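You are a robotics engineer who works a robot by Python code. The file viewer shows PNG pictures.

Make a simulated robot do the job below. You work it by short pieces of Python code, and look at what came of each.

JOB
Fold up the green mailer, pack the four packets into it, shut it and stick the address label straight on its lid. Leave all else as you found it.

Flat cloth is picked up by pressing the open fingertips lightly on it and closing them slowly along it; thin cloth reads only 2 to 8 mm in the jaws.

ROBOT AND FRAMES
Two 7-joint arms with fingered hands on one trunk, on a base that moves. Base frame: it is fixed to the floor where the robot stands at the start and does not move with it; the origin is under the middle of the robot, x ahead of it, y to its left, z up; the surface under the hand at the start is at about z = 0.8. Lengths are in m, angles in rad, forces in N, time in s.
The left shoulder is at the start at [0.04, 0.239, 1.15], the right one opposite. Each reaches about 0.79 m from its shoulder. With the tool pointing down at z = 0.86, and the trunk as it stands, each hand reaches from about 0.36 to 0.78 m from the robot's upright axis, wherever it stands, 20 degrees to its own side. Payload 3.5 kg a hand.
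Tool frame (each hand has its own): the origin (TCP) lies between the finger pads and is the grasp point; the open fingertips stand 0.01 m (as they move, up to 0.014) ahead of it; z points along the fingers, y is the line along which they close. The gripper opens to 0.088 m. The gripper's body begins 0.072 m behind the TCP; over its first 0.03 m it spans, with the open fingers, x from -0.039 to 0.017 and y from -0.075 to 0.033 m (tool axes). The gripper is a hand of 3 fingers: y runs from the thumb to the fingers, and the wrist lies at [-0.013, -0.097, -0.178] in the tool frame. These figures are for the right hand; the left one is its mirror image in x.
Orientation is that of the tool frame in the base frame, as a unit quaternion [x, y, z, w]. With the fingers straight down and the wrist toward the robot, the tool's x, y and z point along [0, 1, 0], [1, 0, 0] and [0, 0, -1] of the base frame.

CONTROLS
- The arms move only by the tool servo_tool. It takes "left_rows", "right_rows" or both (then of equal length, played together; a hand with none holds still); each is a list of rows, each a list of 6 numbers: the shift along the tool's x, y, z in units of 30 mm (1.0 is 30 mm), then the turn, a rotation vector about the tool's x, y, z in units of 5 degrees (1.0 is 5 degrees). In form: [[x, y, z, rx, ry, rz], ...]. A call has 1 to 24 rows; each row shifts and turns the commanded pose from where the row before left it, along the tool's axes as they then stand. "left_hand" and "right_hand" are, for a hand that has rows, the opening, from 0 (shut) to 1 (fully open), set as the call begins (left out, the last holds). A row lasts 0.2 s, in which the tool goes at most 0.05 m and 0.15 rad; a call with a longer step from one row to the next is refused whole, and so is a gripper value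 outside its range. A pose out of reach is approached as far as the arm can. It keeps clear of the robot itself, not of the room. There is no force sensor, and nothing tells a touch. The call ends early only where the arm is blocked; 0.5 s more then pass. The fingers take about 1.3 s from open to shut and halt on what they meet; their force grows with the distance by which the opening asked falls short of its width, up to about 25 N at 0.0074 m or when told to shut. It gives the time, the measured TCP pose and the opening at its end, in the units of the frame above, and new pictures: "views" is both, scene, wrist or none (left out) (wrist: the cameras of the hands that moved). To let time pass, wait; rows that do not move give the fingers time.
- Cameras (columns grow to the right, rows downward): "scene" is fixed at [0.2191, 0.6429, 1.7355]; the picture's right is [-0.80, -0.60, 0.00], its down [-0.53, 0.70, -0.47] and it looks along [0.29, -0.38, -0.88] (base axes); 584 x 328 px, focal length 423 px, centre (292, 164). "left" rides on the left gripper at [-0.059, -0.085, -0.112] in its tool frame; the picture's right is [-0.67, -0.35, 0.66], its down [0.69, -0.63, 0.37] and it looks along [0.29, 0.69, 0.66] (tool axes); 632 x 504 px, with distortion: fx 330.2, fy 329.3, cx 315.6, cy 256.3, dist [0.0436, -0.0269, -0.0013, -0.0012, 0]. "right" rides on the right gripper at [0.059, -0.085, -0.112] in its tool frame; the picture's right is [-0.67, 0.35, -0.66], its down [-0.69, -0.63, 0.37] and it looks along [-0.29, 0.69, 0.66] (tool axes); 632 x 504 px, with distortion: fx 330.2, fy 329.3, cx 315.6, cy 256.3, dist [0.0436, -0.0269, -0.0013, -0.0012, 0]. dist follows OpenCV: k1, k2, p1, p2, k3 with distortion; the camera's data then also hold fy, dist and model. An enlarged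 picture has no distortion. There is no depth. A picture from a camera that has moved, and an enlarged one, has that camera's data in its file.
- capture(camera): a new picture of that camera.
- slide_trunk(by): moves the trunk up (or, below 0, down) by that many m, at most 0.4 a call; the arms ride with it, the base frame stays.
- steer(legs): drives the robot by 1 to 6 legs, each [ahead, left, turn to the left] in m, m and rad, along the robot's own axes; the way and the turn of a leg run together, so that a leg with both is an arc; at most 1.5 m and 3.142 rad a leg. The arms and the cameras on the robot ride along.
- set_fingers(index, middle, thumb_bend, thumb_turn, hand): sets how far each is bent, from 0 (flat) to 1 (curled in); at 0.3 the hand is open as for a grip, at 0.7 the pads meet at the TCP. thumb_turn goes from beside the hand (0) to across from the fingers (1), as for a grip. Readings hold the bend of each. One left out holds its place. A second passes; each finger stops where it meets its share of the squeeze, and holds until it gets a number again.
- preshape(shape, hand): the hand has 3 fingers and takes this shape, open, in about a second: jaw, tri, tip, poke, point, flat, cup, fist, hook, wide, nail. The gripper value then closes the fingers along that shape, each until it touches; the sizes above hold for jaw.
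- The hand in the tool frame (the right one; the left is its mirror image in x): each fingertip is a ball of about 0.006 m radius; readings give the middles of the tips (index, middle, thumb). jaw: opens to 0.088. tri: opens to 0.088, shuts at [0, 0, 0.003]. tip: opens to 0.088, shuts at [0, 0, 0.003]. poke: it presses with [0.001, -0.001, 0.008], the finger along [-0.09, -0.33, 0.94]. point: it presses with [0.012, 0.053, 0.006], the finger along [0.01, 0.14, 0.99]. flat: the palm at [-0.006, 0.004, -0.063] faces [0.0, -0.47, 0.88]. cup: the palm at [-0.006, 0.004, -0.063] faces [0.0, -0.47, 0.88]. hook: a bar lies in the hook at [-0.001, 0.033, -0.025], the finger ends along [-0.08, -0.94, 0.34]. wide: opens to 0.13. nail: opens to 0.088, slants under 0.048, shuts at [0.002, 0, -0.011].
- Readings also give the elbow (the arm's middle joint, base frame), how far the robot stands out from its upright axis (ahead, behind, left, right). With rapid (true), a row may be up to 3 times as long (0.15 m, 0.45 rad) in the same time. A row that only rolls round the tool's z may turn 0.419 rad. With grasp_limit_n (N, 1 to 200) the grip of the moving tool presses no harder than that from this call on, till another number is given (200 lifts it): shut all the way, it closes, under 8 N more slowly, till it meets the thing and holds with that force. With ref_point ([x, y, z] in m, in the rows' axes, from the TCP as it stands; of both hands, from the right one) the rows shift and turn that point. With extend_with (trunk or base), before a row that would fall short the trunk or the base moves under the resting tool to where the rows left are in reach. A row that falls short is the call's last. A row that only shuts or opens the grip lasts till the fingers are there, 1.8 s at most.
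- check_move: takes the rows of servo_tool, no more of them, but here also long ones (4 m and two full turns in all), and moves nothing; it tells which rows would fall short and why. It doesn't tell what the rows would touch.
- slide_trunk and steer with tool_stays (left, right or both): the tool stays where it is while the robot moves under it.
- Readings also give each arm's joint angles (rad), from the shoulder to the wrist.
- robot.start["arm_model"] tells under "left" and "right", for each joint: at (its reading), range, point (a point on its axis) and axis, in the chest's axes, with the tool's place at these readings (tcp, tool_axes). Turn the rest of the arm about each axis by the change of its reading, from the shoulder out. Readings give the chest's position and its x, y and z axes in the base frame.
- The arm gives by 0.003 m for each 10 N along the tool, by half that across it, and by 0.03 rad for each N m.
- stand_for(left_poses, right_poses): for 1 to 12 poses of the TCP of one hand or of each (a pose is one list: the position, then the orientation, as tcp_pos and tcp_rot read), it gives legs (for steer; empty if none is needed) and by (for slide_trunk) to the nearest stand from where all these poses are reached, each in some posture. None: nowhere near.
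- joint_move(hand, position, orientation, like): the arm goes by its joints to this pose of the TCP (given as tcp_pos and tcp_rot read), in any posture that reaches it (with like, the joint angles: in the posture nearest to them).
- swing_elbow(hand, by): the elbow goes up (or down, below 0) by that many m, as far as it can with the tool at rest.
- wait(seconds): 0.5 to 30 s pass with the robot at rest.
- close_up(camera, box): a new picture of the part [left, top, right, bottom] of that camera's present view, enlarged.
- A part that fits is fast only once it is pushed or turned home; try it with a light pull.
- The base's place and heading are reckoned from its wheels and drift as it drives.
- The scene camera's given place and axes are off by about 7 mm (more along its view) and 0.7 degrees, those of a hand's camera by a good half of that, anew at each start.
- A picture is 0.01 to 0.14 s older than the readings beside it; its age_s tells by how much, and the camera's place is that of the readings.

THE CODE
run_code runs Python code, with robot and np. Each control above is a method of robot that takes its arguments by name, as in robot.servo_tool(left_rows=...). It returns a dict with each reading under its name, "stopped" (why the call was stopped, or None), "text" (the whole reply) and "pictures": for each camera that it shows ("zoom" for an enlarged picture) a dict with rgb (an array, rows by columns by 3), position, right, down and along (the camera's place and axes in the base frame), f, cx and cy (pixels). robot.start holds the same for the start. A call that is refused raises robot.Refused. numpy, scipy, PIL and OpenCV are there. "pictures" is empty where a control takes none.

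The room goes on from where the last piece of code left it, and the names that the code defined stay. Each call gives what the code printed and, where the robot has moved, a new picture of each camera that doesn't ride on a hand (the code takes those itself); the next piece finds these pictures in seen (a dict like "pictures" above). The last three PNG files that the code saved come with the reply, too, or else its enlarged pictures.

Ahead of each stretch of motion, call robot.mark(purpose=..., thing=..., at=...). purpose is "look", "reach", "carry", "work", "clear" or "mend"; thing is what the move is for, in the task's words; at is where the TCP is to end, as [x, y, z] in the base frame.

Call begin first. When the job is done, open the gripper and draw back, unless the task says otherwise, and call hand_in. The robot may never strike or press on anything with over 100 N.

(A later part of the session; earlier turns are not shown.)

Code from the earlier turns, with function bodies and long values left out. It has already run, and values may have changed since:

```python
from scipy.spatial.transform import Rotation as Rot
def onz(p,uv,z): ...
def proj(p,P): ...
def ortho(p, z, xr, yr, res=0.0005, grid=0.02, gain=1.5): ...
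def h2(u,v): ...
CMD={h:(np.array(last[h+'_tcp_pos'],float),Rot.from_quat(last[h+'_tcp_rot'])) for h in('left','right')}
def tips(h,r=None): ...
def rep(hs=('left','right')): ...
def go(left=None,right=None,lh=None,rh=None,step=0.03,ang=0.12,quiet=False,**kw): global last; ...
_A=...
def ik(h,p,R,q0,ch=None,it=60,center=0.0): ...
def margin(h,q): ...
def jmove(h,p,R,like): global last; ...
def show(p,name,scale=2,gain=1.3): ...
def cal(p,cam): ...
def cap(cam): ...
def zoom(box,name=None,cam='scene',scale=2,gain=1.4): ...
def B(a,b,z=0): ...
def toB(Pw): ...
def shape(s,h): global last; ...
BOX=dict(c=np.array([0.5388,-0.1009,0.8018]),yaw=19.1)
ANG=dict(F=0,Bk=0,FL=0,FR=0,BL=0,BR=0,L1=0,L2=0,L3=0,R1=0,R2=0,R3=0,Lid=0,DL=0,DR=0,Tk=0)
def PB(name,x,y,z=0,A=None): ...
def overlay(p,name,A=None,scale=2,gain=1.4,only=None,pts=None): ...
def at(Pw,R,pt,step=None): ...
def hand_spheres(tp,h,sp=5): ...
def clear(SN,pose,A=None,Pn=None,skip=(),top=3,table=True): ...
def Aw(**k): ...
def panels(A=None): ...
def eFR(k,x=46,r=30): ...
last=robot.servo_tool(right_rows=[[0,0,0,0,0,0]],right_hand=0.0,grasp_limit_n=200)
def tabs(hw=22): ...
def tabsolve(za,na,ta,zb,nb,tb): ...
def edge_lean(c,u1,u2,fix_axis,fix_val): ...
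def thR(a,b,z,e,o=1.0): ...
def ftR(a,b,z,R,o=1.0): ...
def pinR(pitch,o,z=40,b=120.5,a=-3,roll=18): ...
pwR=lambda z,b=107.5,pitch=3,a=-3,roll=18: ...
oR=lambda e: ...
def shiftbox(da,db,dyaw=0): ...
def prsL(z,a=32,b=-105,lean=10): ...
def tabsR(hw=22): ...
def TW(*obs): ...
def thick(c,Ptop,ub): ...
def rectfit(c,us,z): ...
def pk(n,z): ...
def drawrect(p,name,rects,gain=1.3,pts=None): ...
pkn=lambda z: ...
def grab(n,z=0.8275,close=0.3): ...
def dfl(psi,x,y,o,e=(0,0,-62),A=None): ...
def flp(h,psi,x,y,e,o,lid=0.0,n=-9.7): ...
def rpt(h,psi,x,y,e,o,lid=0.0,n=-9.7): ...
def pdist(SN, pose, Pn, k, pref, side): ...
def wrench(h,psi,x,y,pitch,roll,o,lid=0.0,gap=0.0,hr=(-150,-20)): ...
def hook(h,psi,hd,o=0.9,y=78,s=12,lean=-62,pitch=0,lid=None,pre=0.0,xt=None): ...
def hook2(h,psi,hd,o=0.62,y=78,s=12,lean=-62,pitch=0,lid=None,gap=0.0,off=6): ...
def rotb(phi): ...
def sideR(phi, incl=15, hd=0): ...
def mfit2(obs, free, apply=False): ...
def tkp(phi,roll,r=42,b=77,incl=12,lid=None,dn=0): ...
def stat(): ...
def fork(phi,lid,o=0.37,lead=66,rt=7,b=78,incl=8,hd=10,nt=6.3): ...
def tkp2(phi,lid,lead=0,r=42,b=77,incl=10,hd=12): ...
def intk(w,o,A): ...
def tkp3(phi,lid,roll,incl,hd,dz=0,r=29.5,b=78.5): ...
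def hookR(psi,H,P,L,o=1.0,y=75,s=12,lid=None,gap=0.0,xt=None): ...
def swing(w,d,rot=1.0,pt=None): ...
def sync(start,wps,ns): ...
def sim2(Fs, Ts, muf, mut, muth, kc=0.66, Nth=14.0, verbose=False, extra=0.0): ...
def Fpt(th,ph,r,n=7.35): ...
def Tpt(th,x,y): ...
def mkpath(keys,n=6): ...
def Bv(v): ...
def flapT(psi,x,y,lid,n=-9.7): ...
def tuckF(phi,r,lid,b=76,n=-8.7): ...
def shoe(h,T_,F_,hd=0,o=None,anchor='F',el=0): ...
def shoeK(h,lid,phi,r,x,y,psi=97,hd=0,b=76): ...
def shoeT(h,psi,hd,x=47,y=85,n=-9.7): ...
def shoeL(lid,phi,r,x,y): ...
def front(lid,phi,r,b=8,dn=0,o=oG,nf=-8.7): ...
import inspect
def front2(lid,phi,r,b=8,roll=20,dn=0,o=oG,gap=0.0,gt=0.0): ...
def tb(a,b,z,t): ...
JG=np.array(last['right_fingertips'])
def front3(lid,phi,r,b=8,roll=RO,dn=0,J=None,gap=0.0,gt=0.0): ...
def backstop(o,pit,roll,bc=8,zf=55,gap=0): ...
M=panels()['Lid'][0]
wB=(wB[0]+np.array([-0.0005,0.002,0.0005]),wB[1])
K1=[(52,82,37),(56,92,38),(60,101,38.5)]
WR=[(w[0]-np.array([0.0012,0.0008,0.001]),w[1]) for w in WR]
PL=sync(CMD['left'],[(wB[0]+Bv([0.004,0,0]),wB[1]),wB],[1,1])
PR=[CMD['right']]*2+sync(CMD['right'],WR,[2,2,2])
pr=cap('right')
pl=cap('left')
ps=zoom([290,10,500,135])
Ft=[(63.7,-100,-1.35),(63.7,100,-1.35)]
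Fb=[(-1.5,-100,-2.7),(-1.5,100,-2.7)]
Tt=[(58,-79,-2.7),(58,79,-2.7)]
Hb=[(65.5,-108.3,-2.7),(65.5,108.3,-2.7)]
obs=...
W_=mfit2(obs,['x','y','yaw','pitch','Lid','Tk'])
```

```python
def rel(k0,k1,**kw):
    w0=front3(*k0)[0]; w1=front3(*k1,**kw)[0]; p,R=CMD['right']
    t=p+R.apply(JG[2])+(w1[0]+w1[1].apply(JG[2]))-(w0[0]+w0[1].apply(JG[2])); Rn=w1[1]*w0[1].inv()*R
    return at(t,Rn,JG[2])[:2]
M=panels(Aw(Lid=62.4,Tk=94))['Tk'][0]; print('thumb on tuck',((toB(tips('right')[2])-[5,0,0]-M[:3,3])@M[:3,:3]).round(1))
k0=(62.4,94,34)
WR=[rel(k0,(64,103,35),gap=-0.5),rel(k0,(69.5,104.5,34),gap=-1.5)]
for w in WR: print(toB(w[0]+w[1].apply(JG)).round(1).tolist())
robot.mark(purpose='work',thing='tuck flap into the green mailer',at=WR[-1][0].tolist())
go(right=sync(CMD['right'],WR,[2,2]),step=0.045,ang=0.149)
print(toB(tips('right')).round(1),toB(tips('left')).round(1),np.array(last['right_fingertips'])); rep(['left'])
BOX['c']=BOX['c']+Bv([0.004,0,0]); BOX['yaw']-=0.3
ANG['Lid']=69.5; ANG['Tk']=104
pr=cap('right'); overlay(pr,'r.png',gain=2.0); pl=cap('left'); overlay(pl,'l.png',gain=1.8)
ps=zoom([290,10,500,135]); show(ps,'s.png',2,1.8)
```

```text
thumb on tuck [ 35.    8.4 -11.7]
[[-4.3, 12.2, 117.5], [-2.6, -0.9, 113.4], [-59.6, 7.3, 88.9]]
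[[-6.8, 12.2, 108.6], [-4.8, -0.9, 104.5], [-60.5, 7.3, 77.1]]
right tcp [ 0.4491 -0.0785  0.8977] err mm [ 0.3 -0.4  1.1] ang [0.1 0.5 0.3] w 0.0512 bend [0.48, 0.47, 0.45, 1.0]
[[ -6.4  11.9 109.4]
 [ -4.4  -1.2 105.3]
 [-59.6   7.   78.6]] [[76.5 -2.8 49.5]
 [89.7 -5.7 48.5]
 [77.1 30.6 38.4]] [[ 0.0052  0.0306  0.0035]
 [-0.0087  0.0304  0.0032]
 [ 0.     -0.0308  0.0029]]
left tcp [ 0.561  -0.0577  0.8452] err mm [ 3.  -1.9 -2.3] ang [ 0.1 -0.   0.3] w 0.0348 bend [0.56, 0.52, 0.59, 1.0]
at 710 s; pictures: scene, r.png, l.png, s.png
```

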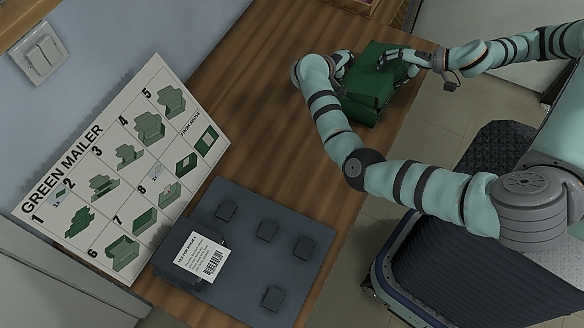

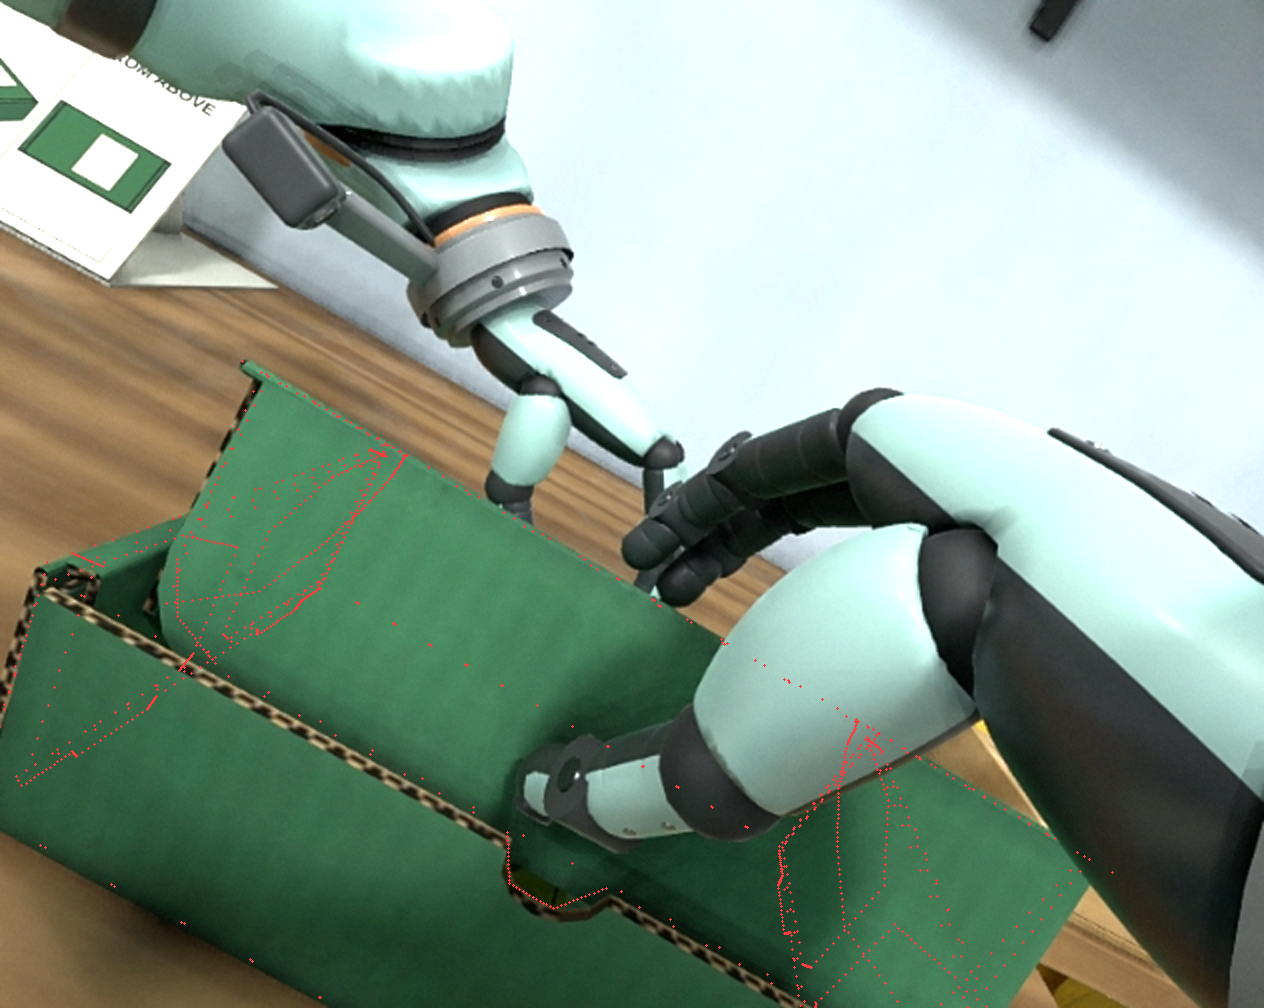

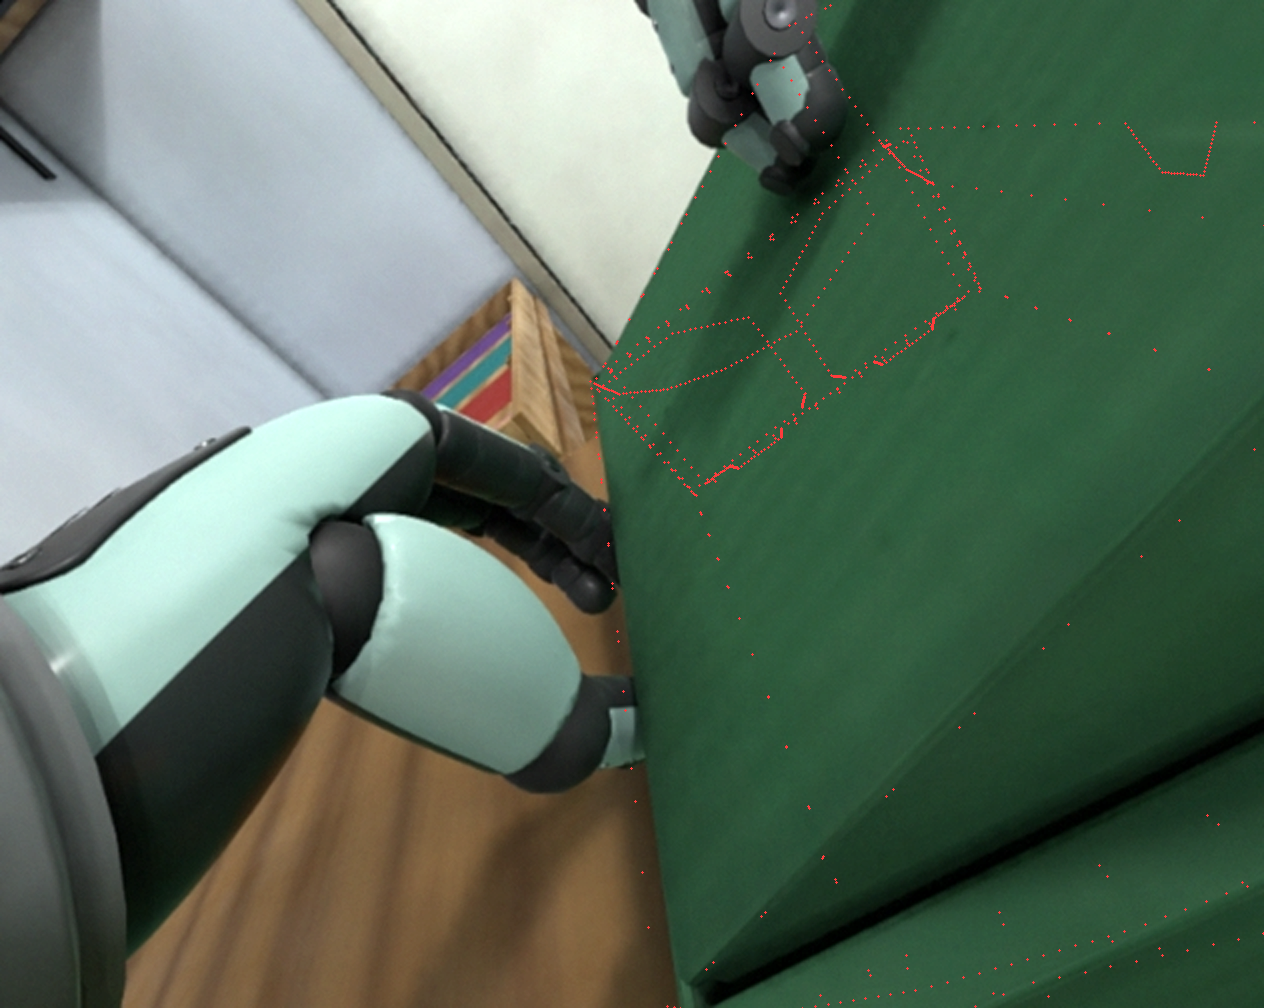

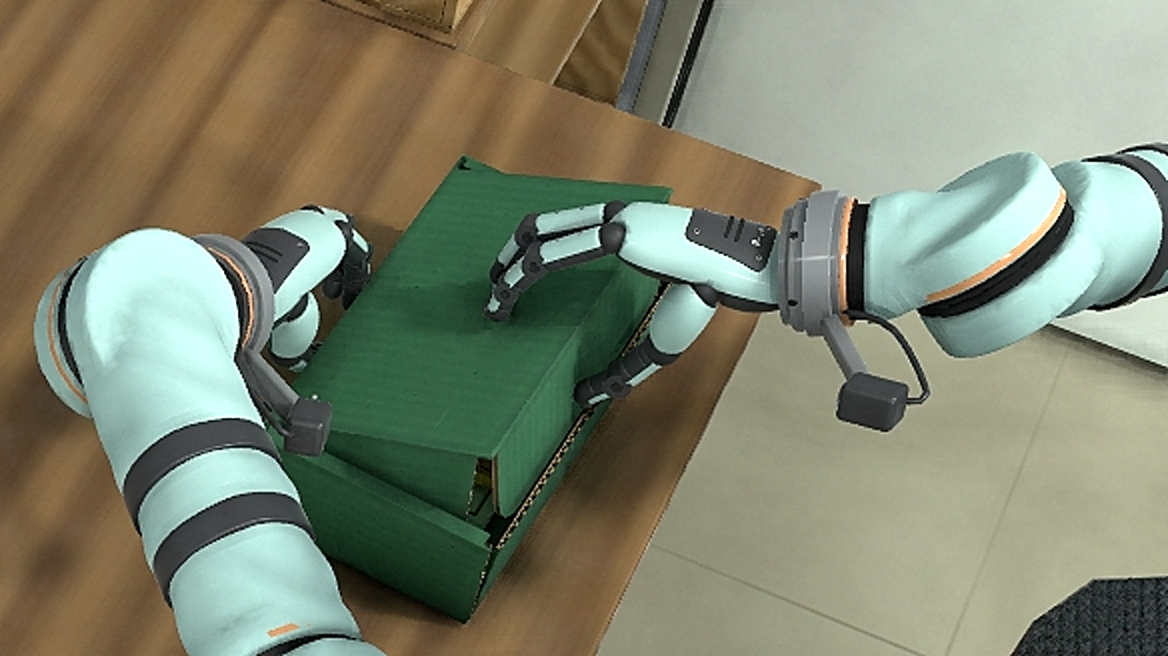

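```python
p,R=CMD['right']; m=p+R.apply(JG[1]); Rn=Rot.from_rotvec(Bv([0,1,0])*np.radians(1.8))*R
w1=at(m+Bv([-0.001,0,-0.0045]),Rn,JG[1])[:2]
print(toB(p+R.apply(JG)).round(1).tolist(),toB(w1[0]+w1[1].apply(JG)).round(1).tolist())
robot.mark(purpose='work',thing='lid of the green mailer',at=w1[0].tolist())
go(right=[w1],step=0.045,ang=0.149)
last=robot.set_fingers(thumb_bend=0.3,hand='right'); rep(['right'])
JG2=np.array(last['right_fingertips']); print(JG2,toB(tips('right')).round(1))
SG2=hand_spheres(JG2,'right'); m=CMD['right'][0]+CMD['right'][1].apply(JG2[1]); mb=toB(m)
w2=at(B(mb[0]-4,mb[1],86),Rn,JG2[1])[:2]; w3=at(B(mb[0]-6,mb[1],71.5),Rn,JG2[1])[:2]
print(clear(SG2,w2,Aw(Lid=83,Tk=95),top=4),clear(SG2,w3,Aw(Lid=92,Tk=90),top=4))
ANG['Lid']=73; ANG['Tk']=97
pr=cap('right'); overlay(pr,'r.png',gain=2.0)
```

```text
[[-10.8, 12.2, 108.6], [-8.8, -1.0, 104.5], [-64.5, 7.0, 77.1]] [[-11.7, 12.2, 104.1], [-9.8, -1.0, 100.0], [-66.4, 7.0, 74.4]]
right tcp [ 0.4485 -0.0781  0.8956] err mm [1.  0.1 2.5] ang [0.3 0.1 0.1] w 0.0486 bend [0.48, 0.47, 0.49, 1.0]
right tcp [ 0.4493 -0.078   0.8946] err mm [1.8 0.2 1.5] ang [0.4 0.1 0.1] w 0.0677 bend [0.48, 0.47, 0.35, 1.0]
[[ 0.0052  0.0306  0.0035]
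 [-0.0094  0.0321  0.0023]
 [-0.0041 -0.0515  0.0005]] [[ -9.9  12.2 105.7]
 [ -6.8  -1.9 102.8]
 [-82.5   2.7  67.3]]
[(-0.3, 'mid3', 'Lid'), (11.9, 'th2', 'F'), (21.1, 'th2', 'Tk'), (46.0, 'th2', 'table')] [(-2.1, 'mid3', 'Lid'), (14.1, 'th1', 'F'), (24.1, 'th1', 'Tk'), (31.5, 'th2', 'table')]
at 712 s; pictures: scene, r.png
```

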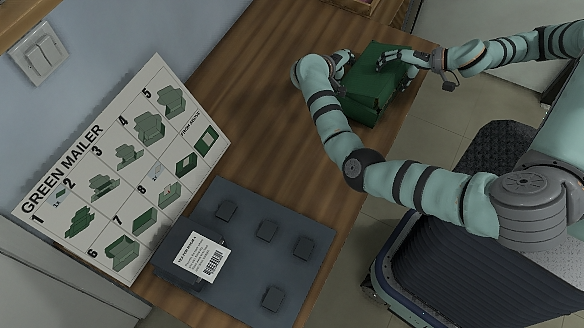

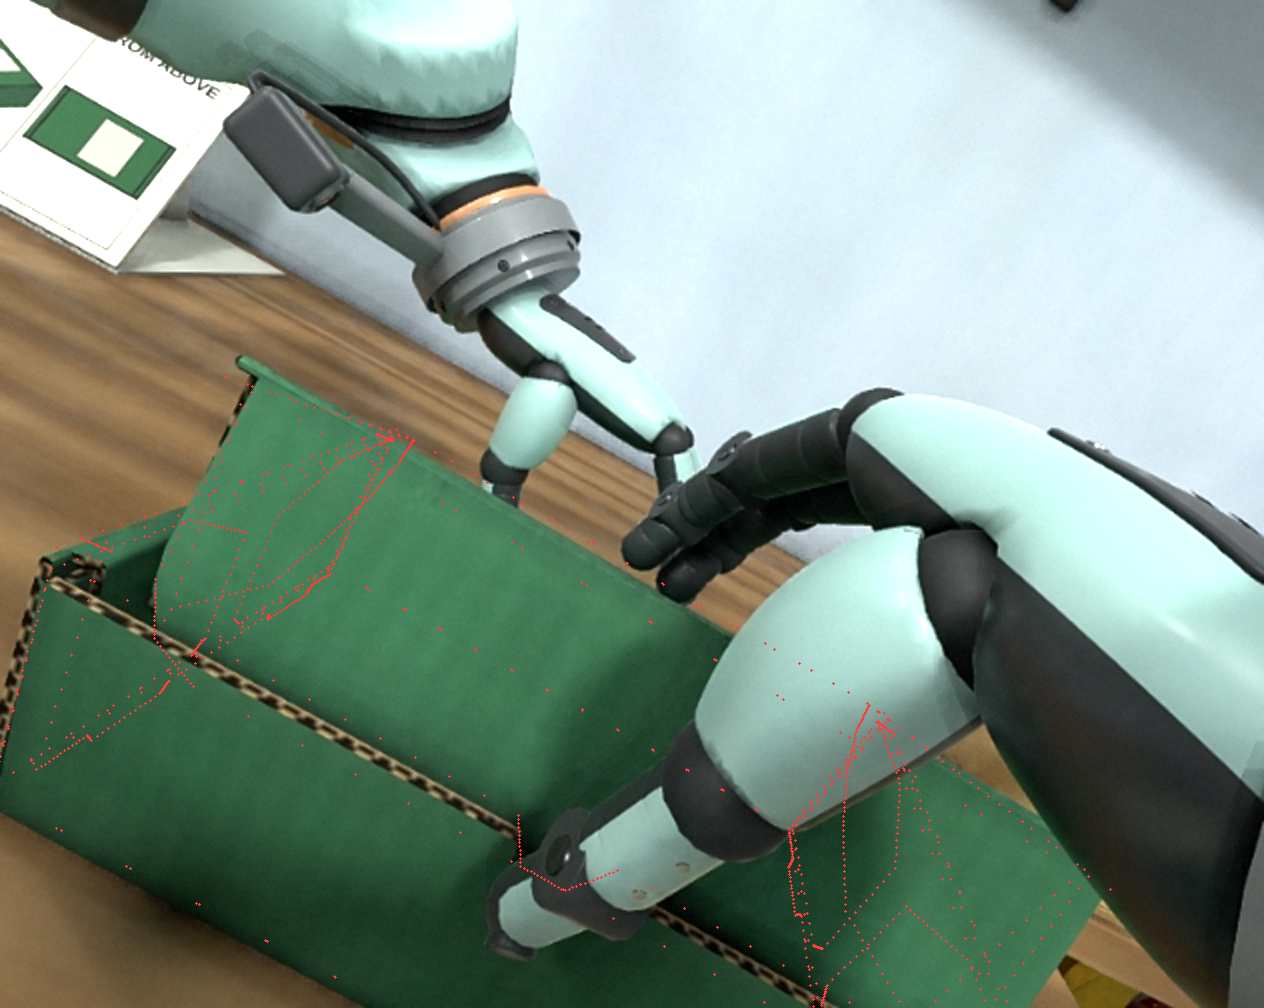

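```python
Rn2=Rot.from_rotvec(Bv([1,0,0])*np.radians(-8))*Rn
w2=at(B(mb[0]-4,mb[1],86),Rot.from_rotvec(Bv([1,0,0])*np.radians(-4))*Rn,JG2[1])[:2]; w3=at(B(mb[0]-6,mb[1],71),Rn2,JG2[1])[:2]
print(toB(w3[0]+w3[1].apply(JG2)).round(1),clear(SG2,w3,Aw(Lid=92,Tk=90),top=4))
robot.mark(purpose='work',thing='lid of the green mailer',at=w3[0].tolist())
go(right=sync(CMD['right'],[w2,w3],[2,3]),step=0.045,ang=0.149)
print(np.array(last['right_fingertips']),toB(tips('right')).round(1))
ANG['Lid']=89; ANG['Tk']=92
pr=cap('right'); overlay(pr,'r.png',gain=2.0,only=['Lid','F']); pl=cap('left'); overlay(pl,'l.png',gain=1.8,only=['Lid','L2','R2'])
ps=zoom([290,10,500,135]); show(ps,'s.png',2,1.8)
```

```text
[[-17.7  12.4  71.8]
 [-14.6  -2.   71. ]
 [-90.3  -2.5  35.1]] [(-2.6, 'mid3', 'Lid'), (13.9, 'th1', 'F'), (24.1, 'th1', 'Tk'), (30.8, 'th2', 'table')]
right tcp [ 0.444  -0.0797  0.864 ] err mm [2.4 0.4 2.3] ang [ 0.3 -0.1  0.1] w 0.0681 bend [0.47, 0.44, 0.35, 1.0]
[[ 0.0052  0.0306  0.0035]
 [-0.0081  0.0352  0.0033]
 [-0.0033 -0.052   0.0002]] [[-15.4  12.6  74.2]
 [ -9.3  -0.1  74.1]
 [-88.5  -1.5  37.4]]
at 713 s; pictures: scene, r.png, l.png, s.png
```

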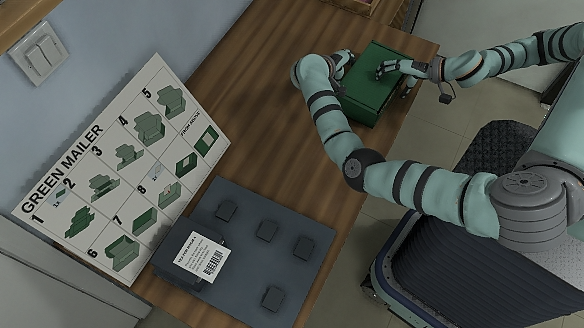

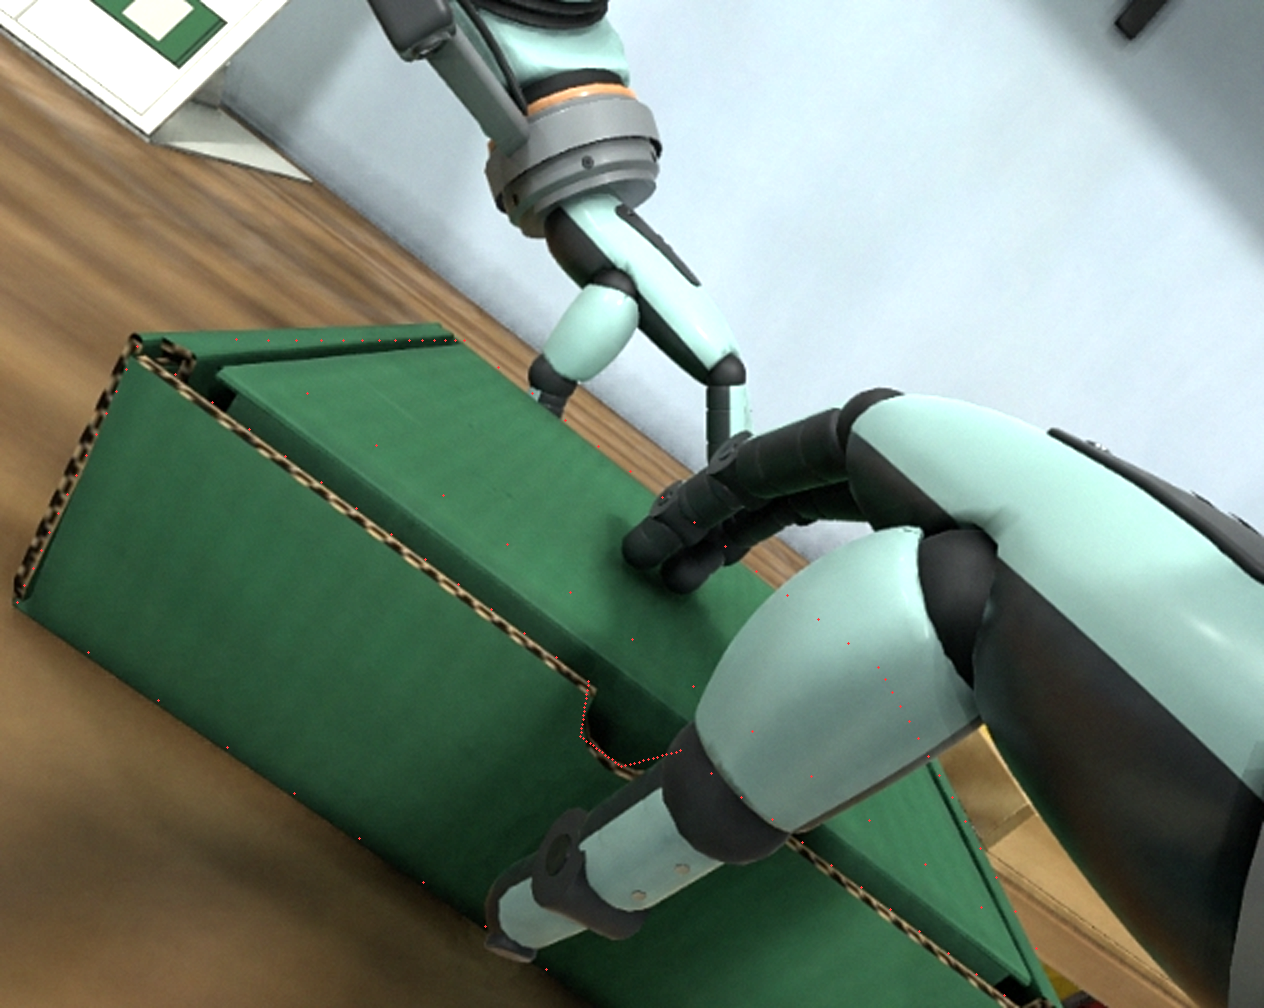

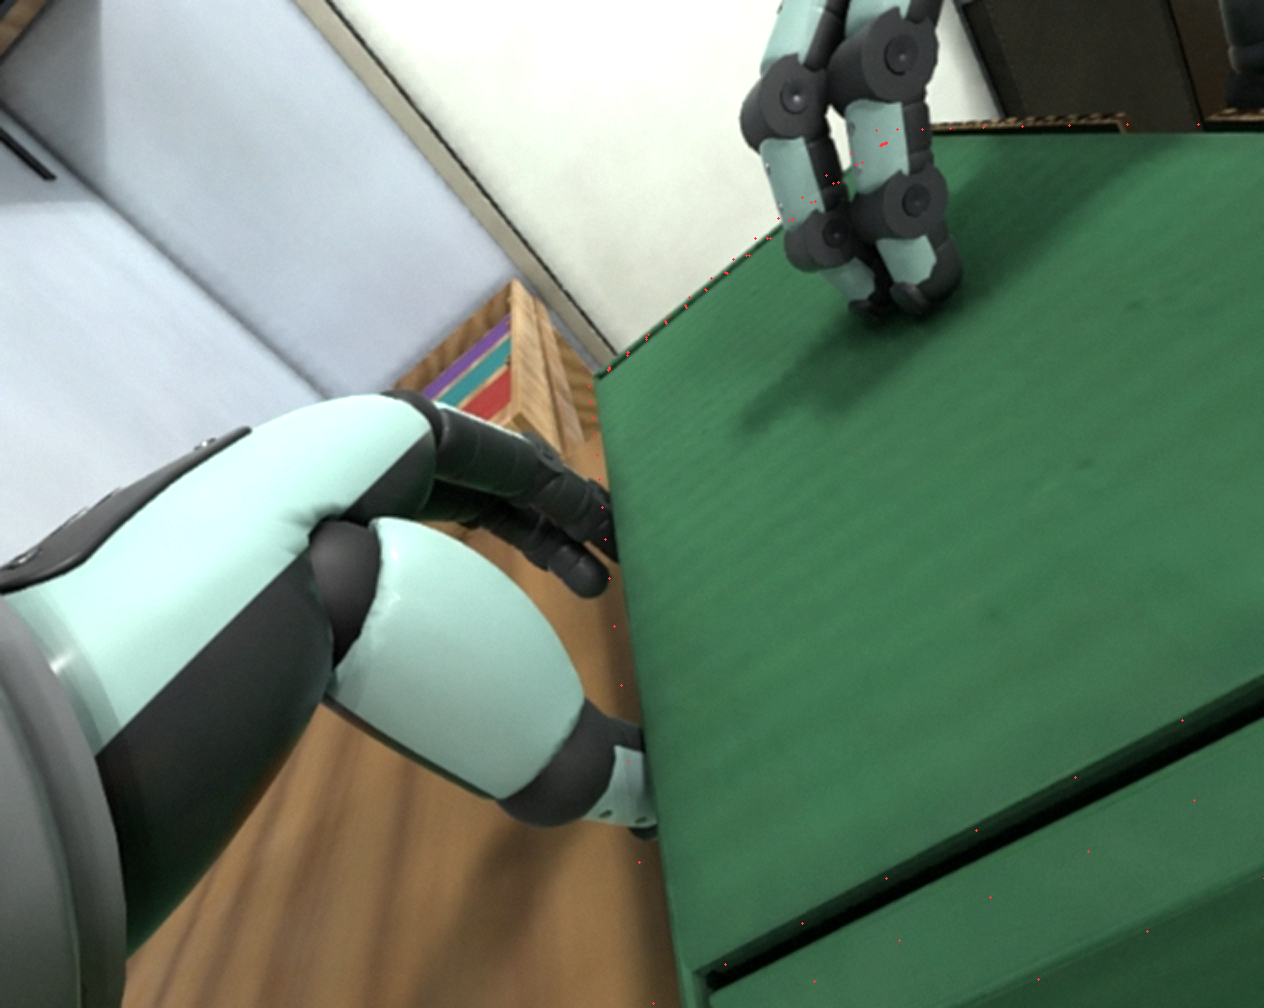

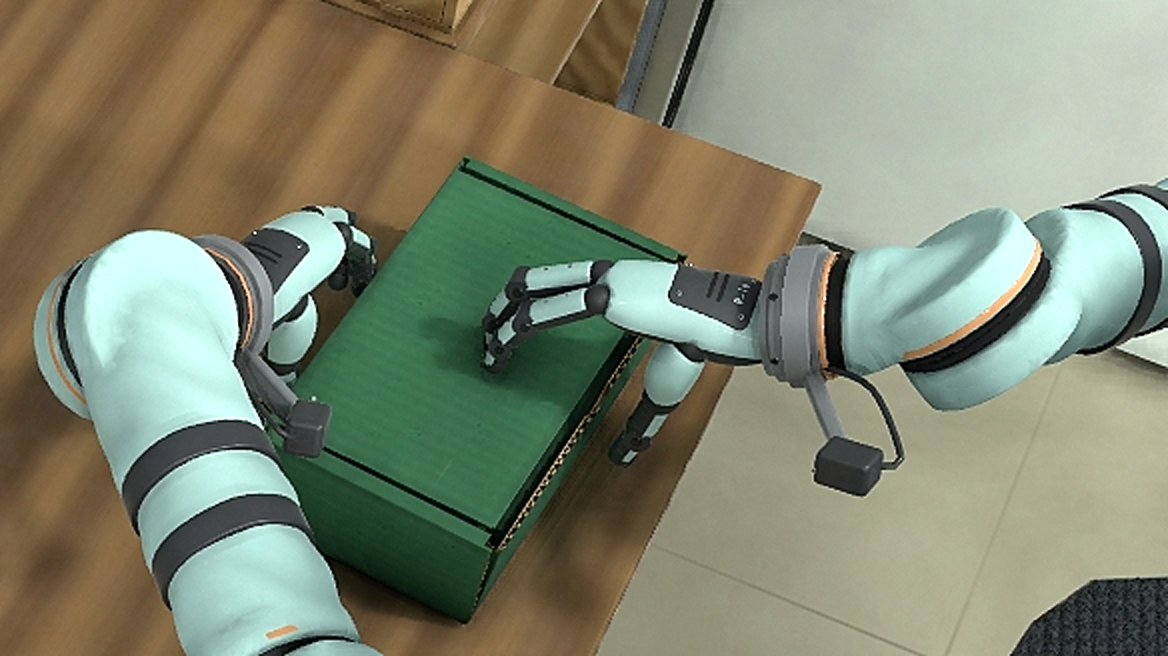

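```python
z1=zoom([30,140,190,268],'z1.png','right',gain=2.2); z2=zoom([440,380,595,504],'z2.png','right',gain=2.2); z3=zoom([440,20,632,173],'z3.png','left',gain=2.2)
for l in (88,91.5,94):
    A=Aw(Lid=l); print(l,[(proj(z1,B(*PB('Lid',123.5,100.5,n,A)))*2).round(0) for n in (0,-2.7)],(proj(z2,B(*PB('Lid',123.5,-100.5,-2.7,A)))*2).round(0),(proj(z3,B(*PB('Lid',123.5,0,-2.7,A)))*2).round(0))
print((proj(z1,B(*PB('F',63.7,-108.3,-1.35)))*2).round(0),(proj(z3,B(*PB('F',63.7,11,-1.35)))*2).round(0),(proj(z3,B(*PB('F',63.7,-11,-1.35)))*2).round(0))
```

```text
88 [array([712., 198.]), array([739., 151.])] [696. 697.] [667. 214.]
91.5 [array([639., 327.]), array([664., 282.])] [586. 781.] [715. 329.]
94 [array([593., 417.]), array([615., 372.])] [507. 835.] [744. 411.]
[283. 266.] [793. 261.] [1094.  251.]
at 713 s; pictures: z1.png, z2.png, z3.png
```

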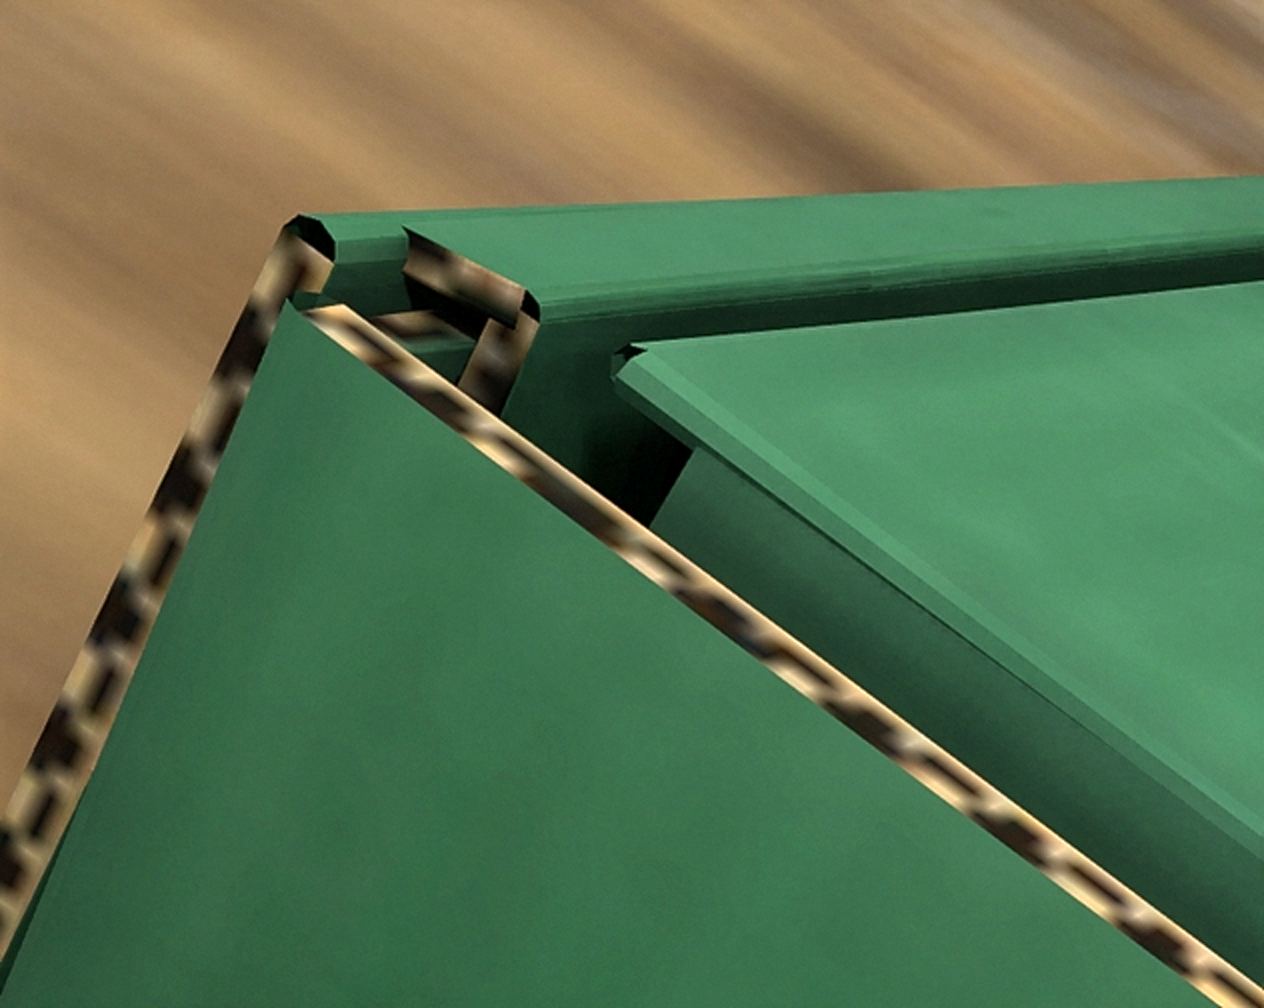

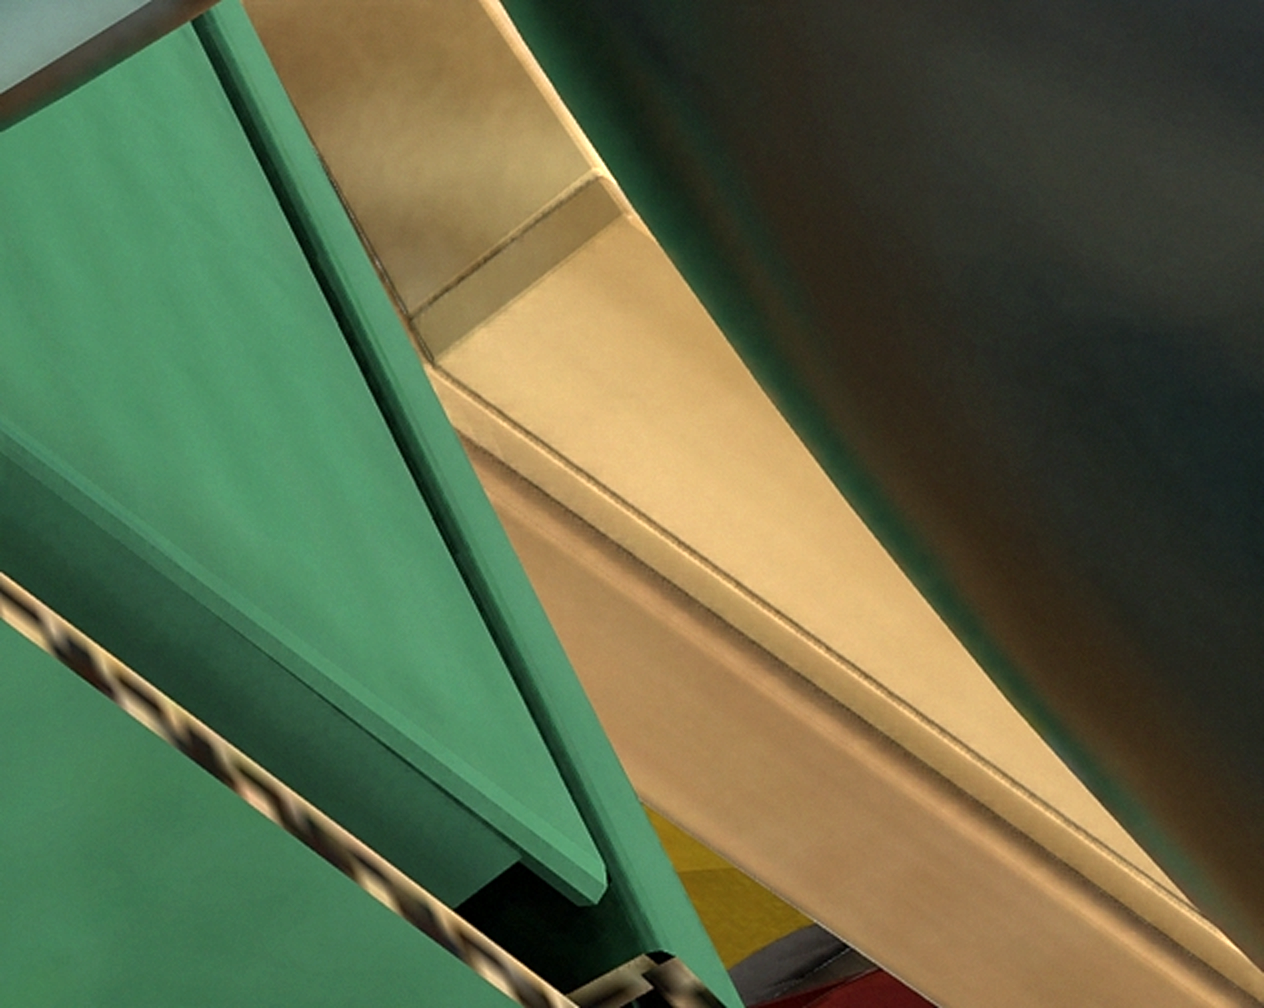

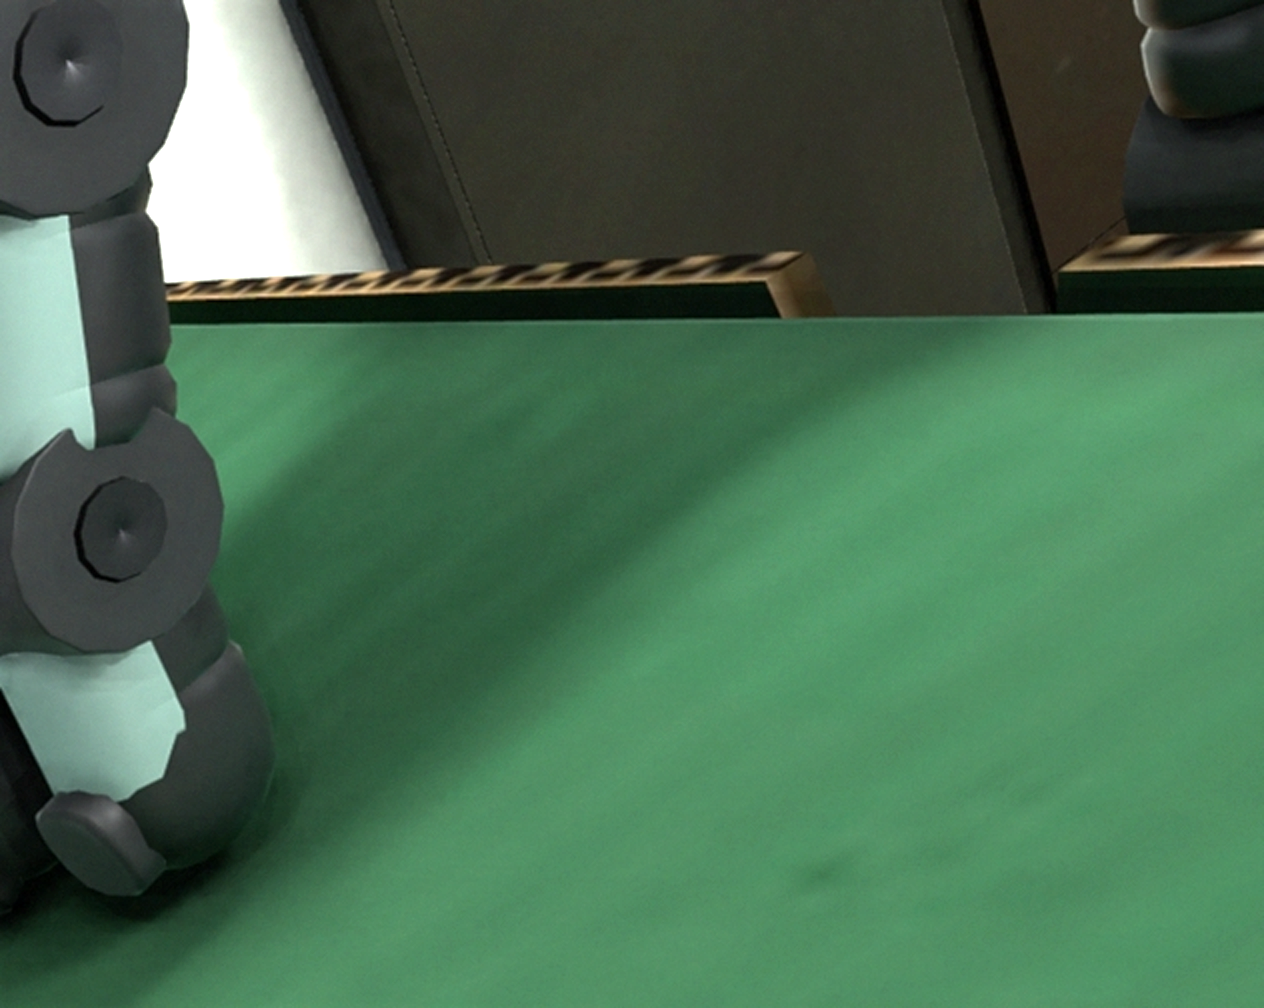

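```python
z1=zoom([145,215,255,300],'z1.png',gain=1.6); z2=zoom([135,120,240,215],'z2.png',gain=1.6); print(z1['rgb'].shape,z2['rgb'].shape)
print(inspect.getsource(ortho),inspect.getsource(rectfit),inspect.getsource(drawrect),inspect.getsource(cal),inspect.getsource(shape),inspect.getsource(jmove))
```

```text
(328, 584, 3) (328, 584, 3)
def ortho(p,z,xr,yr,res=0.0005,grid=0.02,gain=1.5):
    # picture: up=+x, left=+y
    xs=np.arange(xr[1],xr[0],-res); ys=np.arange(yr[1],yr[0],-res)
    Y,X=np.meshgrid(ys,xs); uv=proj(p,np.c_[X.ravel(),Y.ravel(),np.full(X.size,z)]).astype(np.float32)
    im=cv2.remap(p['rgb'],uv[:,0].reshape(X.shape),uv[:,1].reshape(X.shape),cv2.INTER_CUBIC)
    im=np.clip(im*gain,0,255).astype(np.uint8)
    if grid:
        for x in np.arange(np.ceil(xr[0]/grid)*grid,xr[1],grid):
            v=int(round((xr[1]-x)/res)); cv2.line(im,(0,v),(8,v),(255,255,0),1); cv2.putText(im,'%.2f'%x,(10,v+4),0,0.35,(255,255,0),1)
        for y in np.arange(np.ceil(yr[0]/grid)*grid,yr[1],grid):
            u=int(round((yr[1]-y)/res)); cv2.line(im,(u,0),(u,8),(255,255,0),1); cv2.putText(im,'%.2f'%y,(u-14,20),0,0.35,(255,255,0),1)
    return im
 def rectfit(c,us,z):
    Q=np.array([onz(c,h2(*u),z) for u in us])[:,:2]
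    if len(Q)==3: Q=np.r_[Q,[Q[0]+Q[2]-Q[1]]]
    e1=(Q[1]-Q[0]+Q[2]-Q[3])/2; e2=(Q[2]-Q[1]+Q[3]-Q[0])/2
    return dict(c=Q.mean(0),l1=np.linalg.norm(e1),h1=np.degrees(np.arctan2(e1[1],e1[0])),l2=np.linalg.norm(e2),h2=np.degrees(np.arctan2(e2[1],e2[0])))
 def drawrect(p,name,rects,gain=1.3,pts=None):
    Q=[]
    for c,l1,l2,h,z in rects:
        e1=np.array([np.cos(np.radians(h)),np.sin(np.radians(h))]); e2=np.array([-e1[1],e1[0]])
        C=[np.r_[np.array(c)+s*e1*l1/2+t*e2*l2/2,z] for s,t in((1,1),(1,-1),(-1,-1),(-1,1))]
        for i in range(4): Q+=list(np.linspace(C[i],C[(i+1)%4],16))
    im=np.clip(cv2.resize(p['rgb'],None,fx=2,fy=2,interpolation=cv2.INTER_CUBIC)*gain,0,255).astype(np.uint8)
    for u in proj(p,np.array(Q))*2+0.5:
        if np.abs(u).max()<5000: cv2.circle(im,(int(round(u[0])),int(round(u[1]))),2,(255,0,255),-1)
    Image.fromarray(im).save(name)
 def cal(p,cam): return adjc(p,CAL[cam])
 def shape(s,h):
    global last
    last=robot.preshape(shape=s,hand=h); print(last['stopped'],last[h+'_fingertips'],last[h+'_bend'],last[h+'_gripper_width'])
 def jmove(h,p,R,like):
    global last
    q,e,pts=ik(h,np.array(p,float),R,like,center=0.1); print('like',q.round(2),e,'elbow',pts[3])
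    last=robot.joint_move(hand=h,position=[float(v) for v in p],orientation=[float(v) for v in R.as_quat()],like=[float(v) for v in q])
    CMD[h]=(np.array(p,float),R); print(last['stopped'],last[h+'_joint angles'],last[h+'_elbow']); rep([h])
at 713 s; pictures: z1.png, z2.png
```

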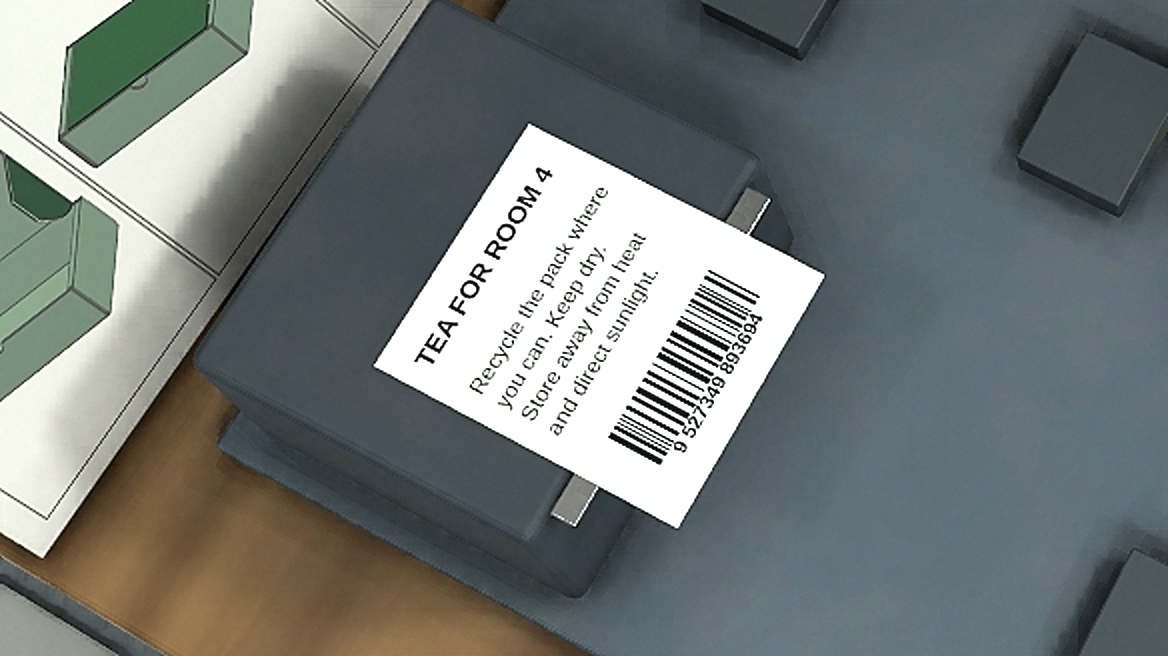

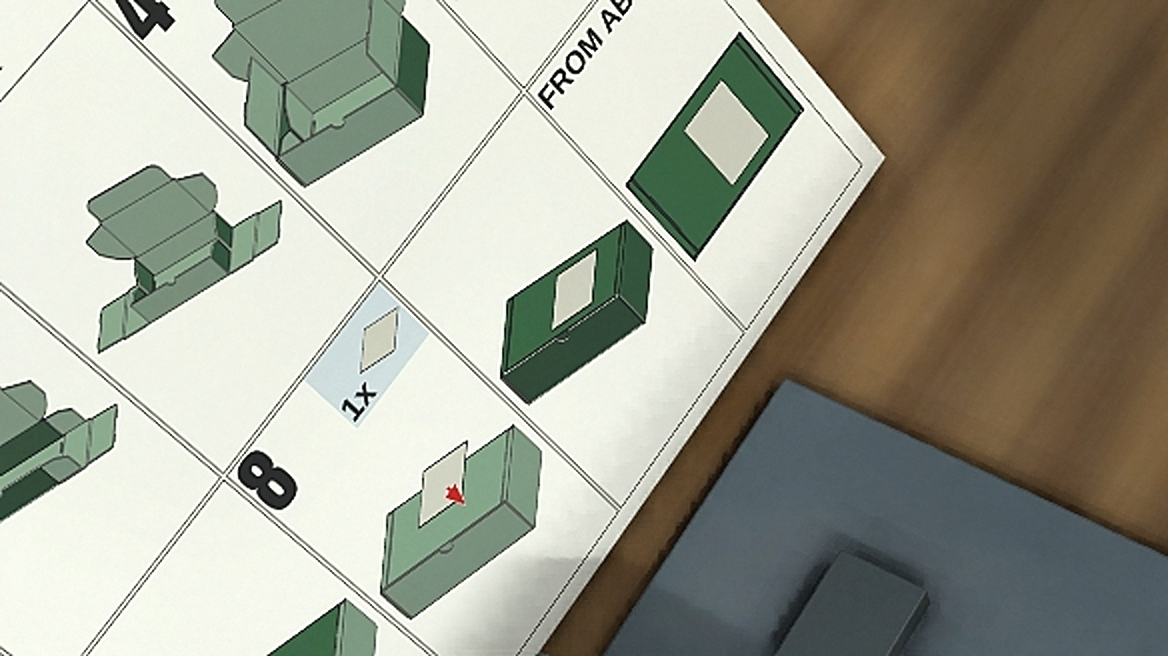

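```python
LQ=[(528,123),(826,275),(678,528),(374,364)]
for zz in (0.875,0.884,0.893): print(zz,rectfit(z1,LQ,zz))
print('bar',[onz(z1,h2(*u),0.882).round(4) for u in [(771,200),(574,526),(750,187),(551,514)]])
def pinchR(hd,tilt=0,up='thumb',axis_hd=None):
    # tool z horizontal along heading hd; tilt>0: the label's far end (along axis_hd) dips
    z=np.array([np.cos(np.radians(hd)),np.sin(np.radians(hd)),0]); y=np.array([0,0,-1. if up=='thumb' else 1.]); R=Rot.from_matrix(np.c_[np.cross(y,z),y,z])
    ah=np.radians(hd if axis_hd is None else axis_hd)
    return Rot.from_rotvec(np.array([-np.sin(ah),np.cos(ah),0])*np.radians(tilt))*R
rng=np.random.default_rng(0); rg=_A['left']['rg']
def sols(p,R,n=25):
    out=[]
    for i in range(n):
        q,e,pts=ik('left',np.array(p),R,rng.uniform(rg[:,0],rg[:,1])*0.7,center=0.1,it=70)
        if e<1e-3 and not any(np.abs(q-o[0]).max()<0.5 for o in out): out.append((q,margin('left',q).min(),pts[3]))
    return sorted(out,key=lambda o:-o[1])[:2]
print(np.array(last['left_joint angles']))
for rel_ in (0,-20,-40,-60):
    print('rel',rel_)
    for nm,p,R in (('pick',[0.477,0.558,0.884],pinchR(10.4+rel_)),('place',B(-40,-18,85),pinchR(4+rel_,12,axis_hd=4))):
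        for q,m,el in sols(p,R,12): print('  ',nm,q.round(2),'m %.2f'%m,el.round(2))
```

```text
0.875 {'c': array([0.516 , 0.5617]), 'l1': np.float64(0.09687413203838698), 'h1': np.float64(-169.88759642092555), 'l2': np.float64(0.07654394894458465), 'h2': np.float64(100.38117238624847)}
0.884 {'c': array([0.5129, 0.5626]), 'l1': np.float64(0.09587755203752102), 'h1': np.float64(-169.88759642092558), 'l2': np.float64(0.07575651305122089), 'h2': np.float64(100.38117238624847)}
0.893 {'c': array([0.5098, 0.5636]), 'l1': np.float64(0.09488097203665495), 'h1': np.float64(-169.8875964209256), 'l2': np.float64(0.07496907715785724), 'h2': np.float64(100.38117238624845)}
bar [array([0.499 , 0.5096, 0.882 ]), array([0.4817, 0.6074, 0.882 ]), array([0.5061, 0.5103, 0.882 ]), array([0.4886, 0.6088, 0.882 ])]
[ 1.101  0.258 -0.644  0.922  2.    -1.288 -0.637]
rel 0
   pick [-0.22  1.27  0.05  1.8   0.82 -0.58 -2.29] m 0.71 [0.03 0.53 1.06]
   pick [ 0.11  1.72 -0.67  1.82  0.   -0.39 -1.13] m 0.69 [0.09 0.54 1.17]
   place [ 0.75 -0.2  -0.93  1.62  1.99  2.3   0.28] m 0.20 [0.22 0.13 0.91]
   place [ 2.43 -0.22 -2.23  1.62  1.65 -0.93 -0.38] m 0.18 [0.26 0.01 1.27]
rel -20
   pick [-0.22  1.23  0.14  1.6  -1.6   0.57 -0.69] m 0.92 [0.03 0.52 1.05]
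   pick [ 0.95  1.79 -1.7   1.64 -1.91 -0.37  0.64] m 0.78 [0.12 0.53 1.2 ]
   place [ 2.17  0.08 -2.12  1.85  1.08 -1.07 -0.37] m 0.45 [0.33 0.1  1.25]
   place [ 0.45 -0.24 -0.76  1.83  0.27 -1.89 -1.96] m 0.16 [0.15 0.14 0.87]
rel -40
   pick [-0.03  1.14  0.2   1.29 -1.45  1.12 -1.48] m 1.13 [0.06 0.51 1.02]
   pick [-0.03  1.41 -0.18  1.29 -0.83  0.85 -1.65] m 1.12 [0.07 0.53 1.09]
   place [ 1.12  0.42 -1.27  1.97  0.82 -1.44 -1.51] m 0.54 [0.33 0.28 1.  ]
   place [ 2.07  0.27 -2.15  1.96  0.58 -0.89 -0.49] m 0.42 [0.36 0.16 1.24]
rel -60
   pick [ 0.36  1.33 -0.43  0.85 -1.05  1.49 -2.16] m 0.81 [0.13 0.52 1.07]
   pick [ 0.56  1.46 -0.98  0.86 -0.6   1.4  -2.3 ] m 0.71 [0.15 0.52 1.11]
   place [ 1.74  0.56 -1.93  1.94  0.4  -0.57 -1.19] m 0.57 [0.38 0.27 1.17]
   place [ 1.46  0.62 -1.62  1.95  0.72 -0.71 -1.69] m 0.57 [0.36 0.31 1.1 ]
at 713 s; pictures: none, as the robot has not moved
```

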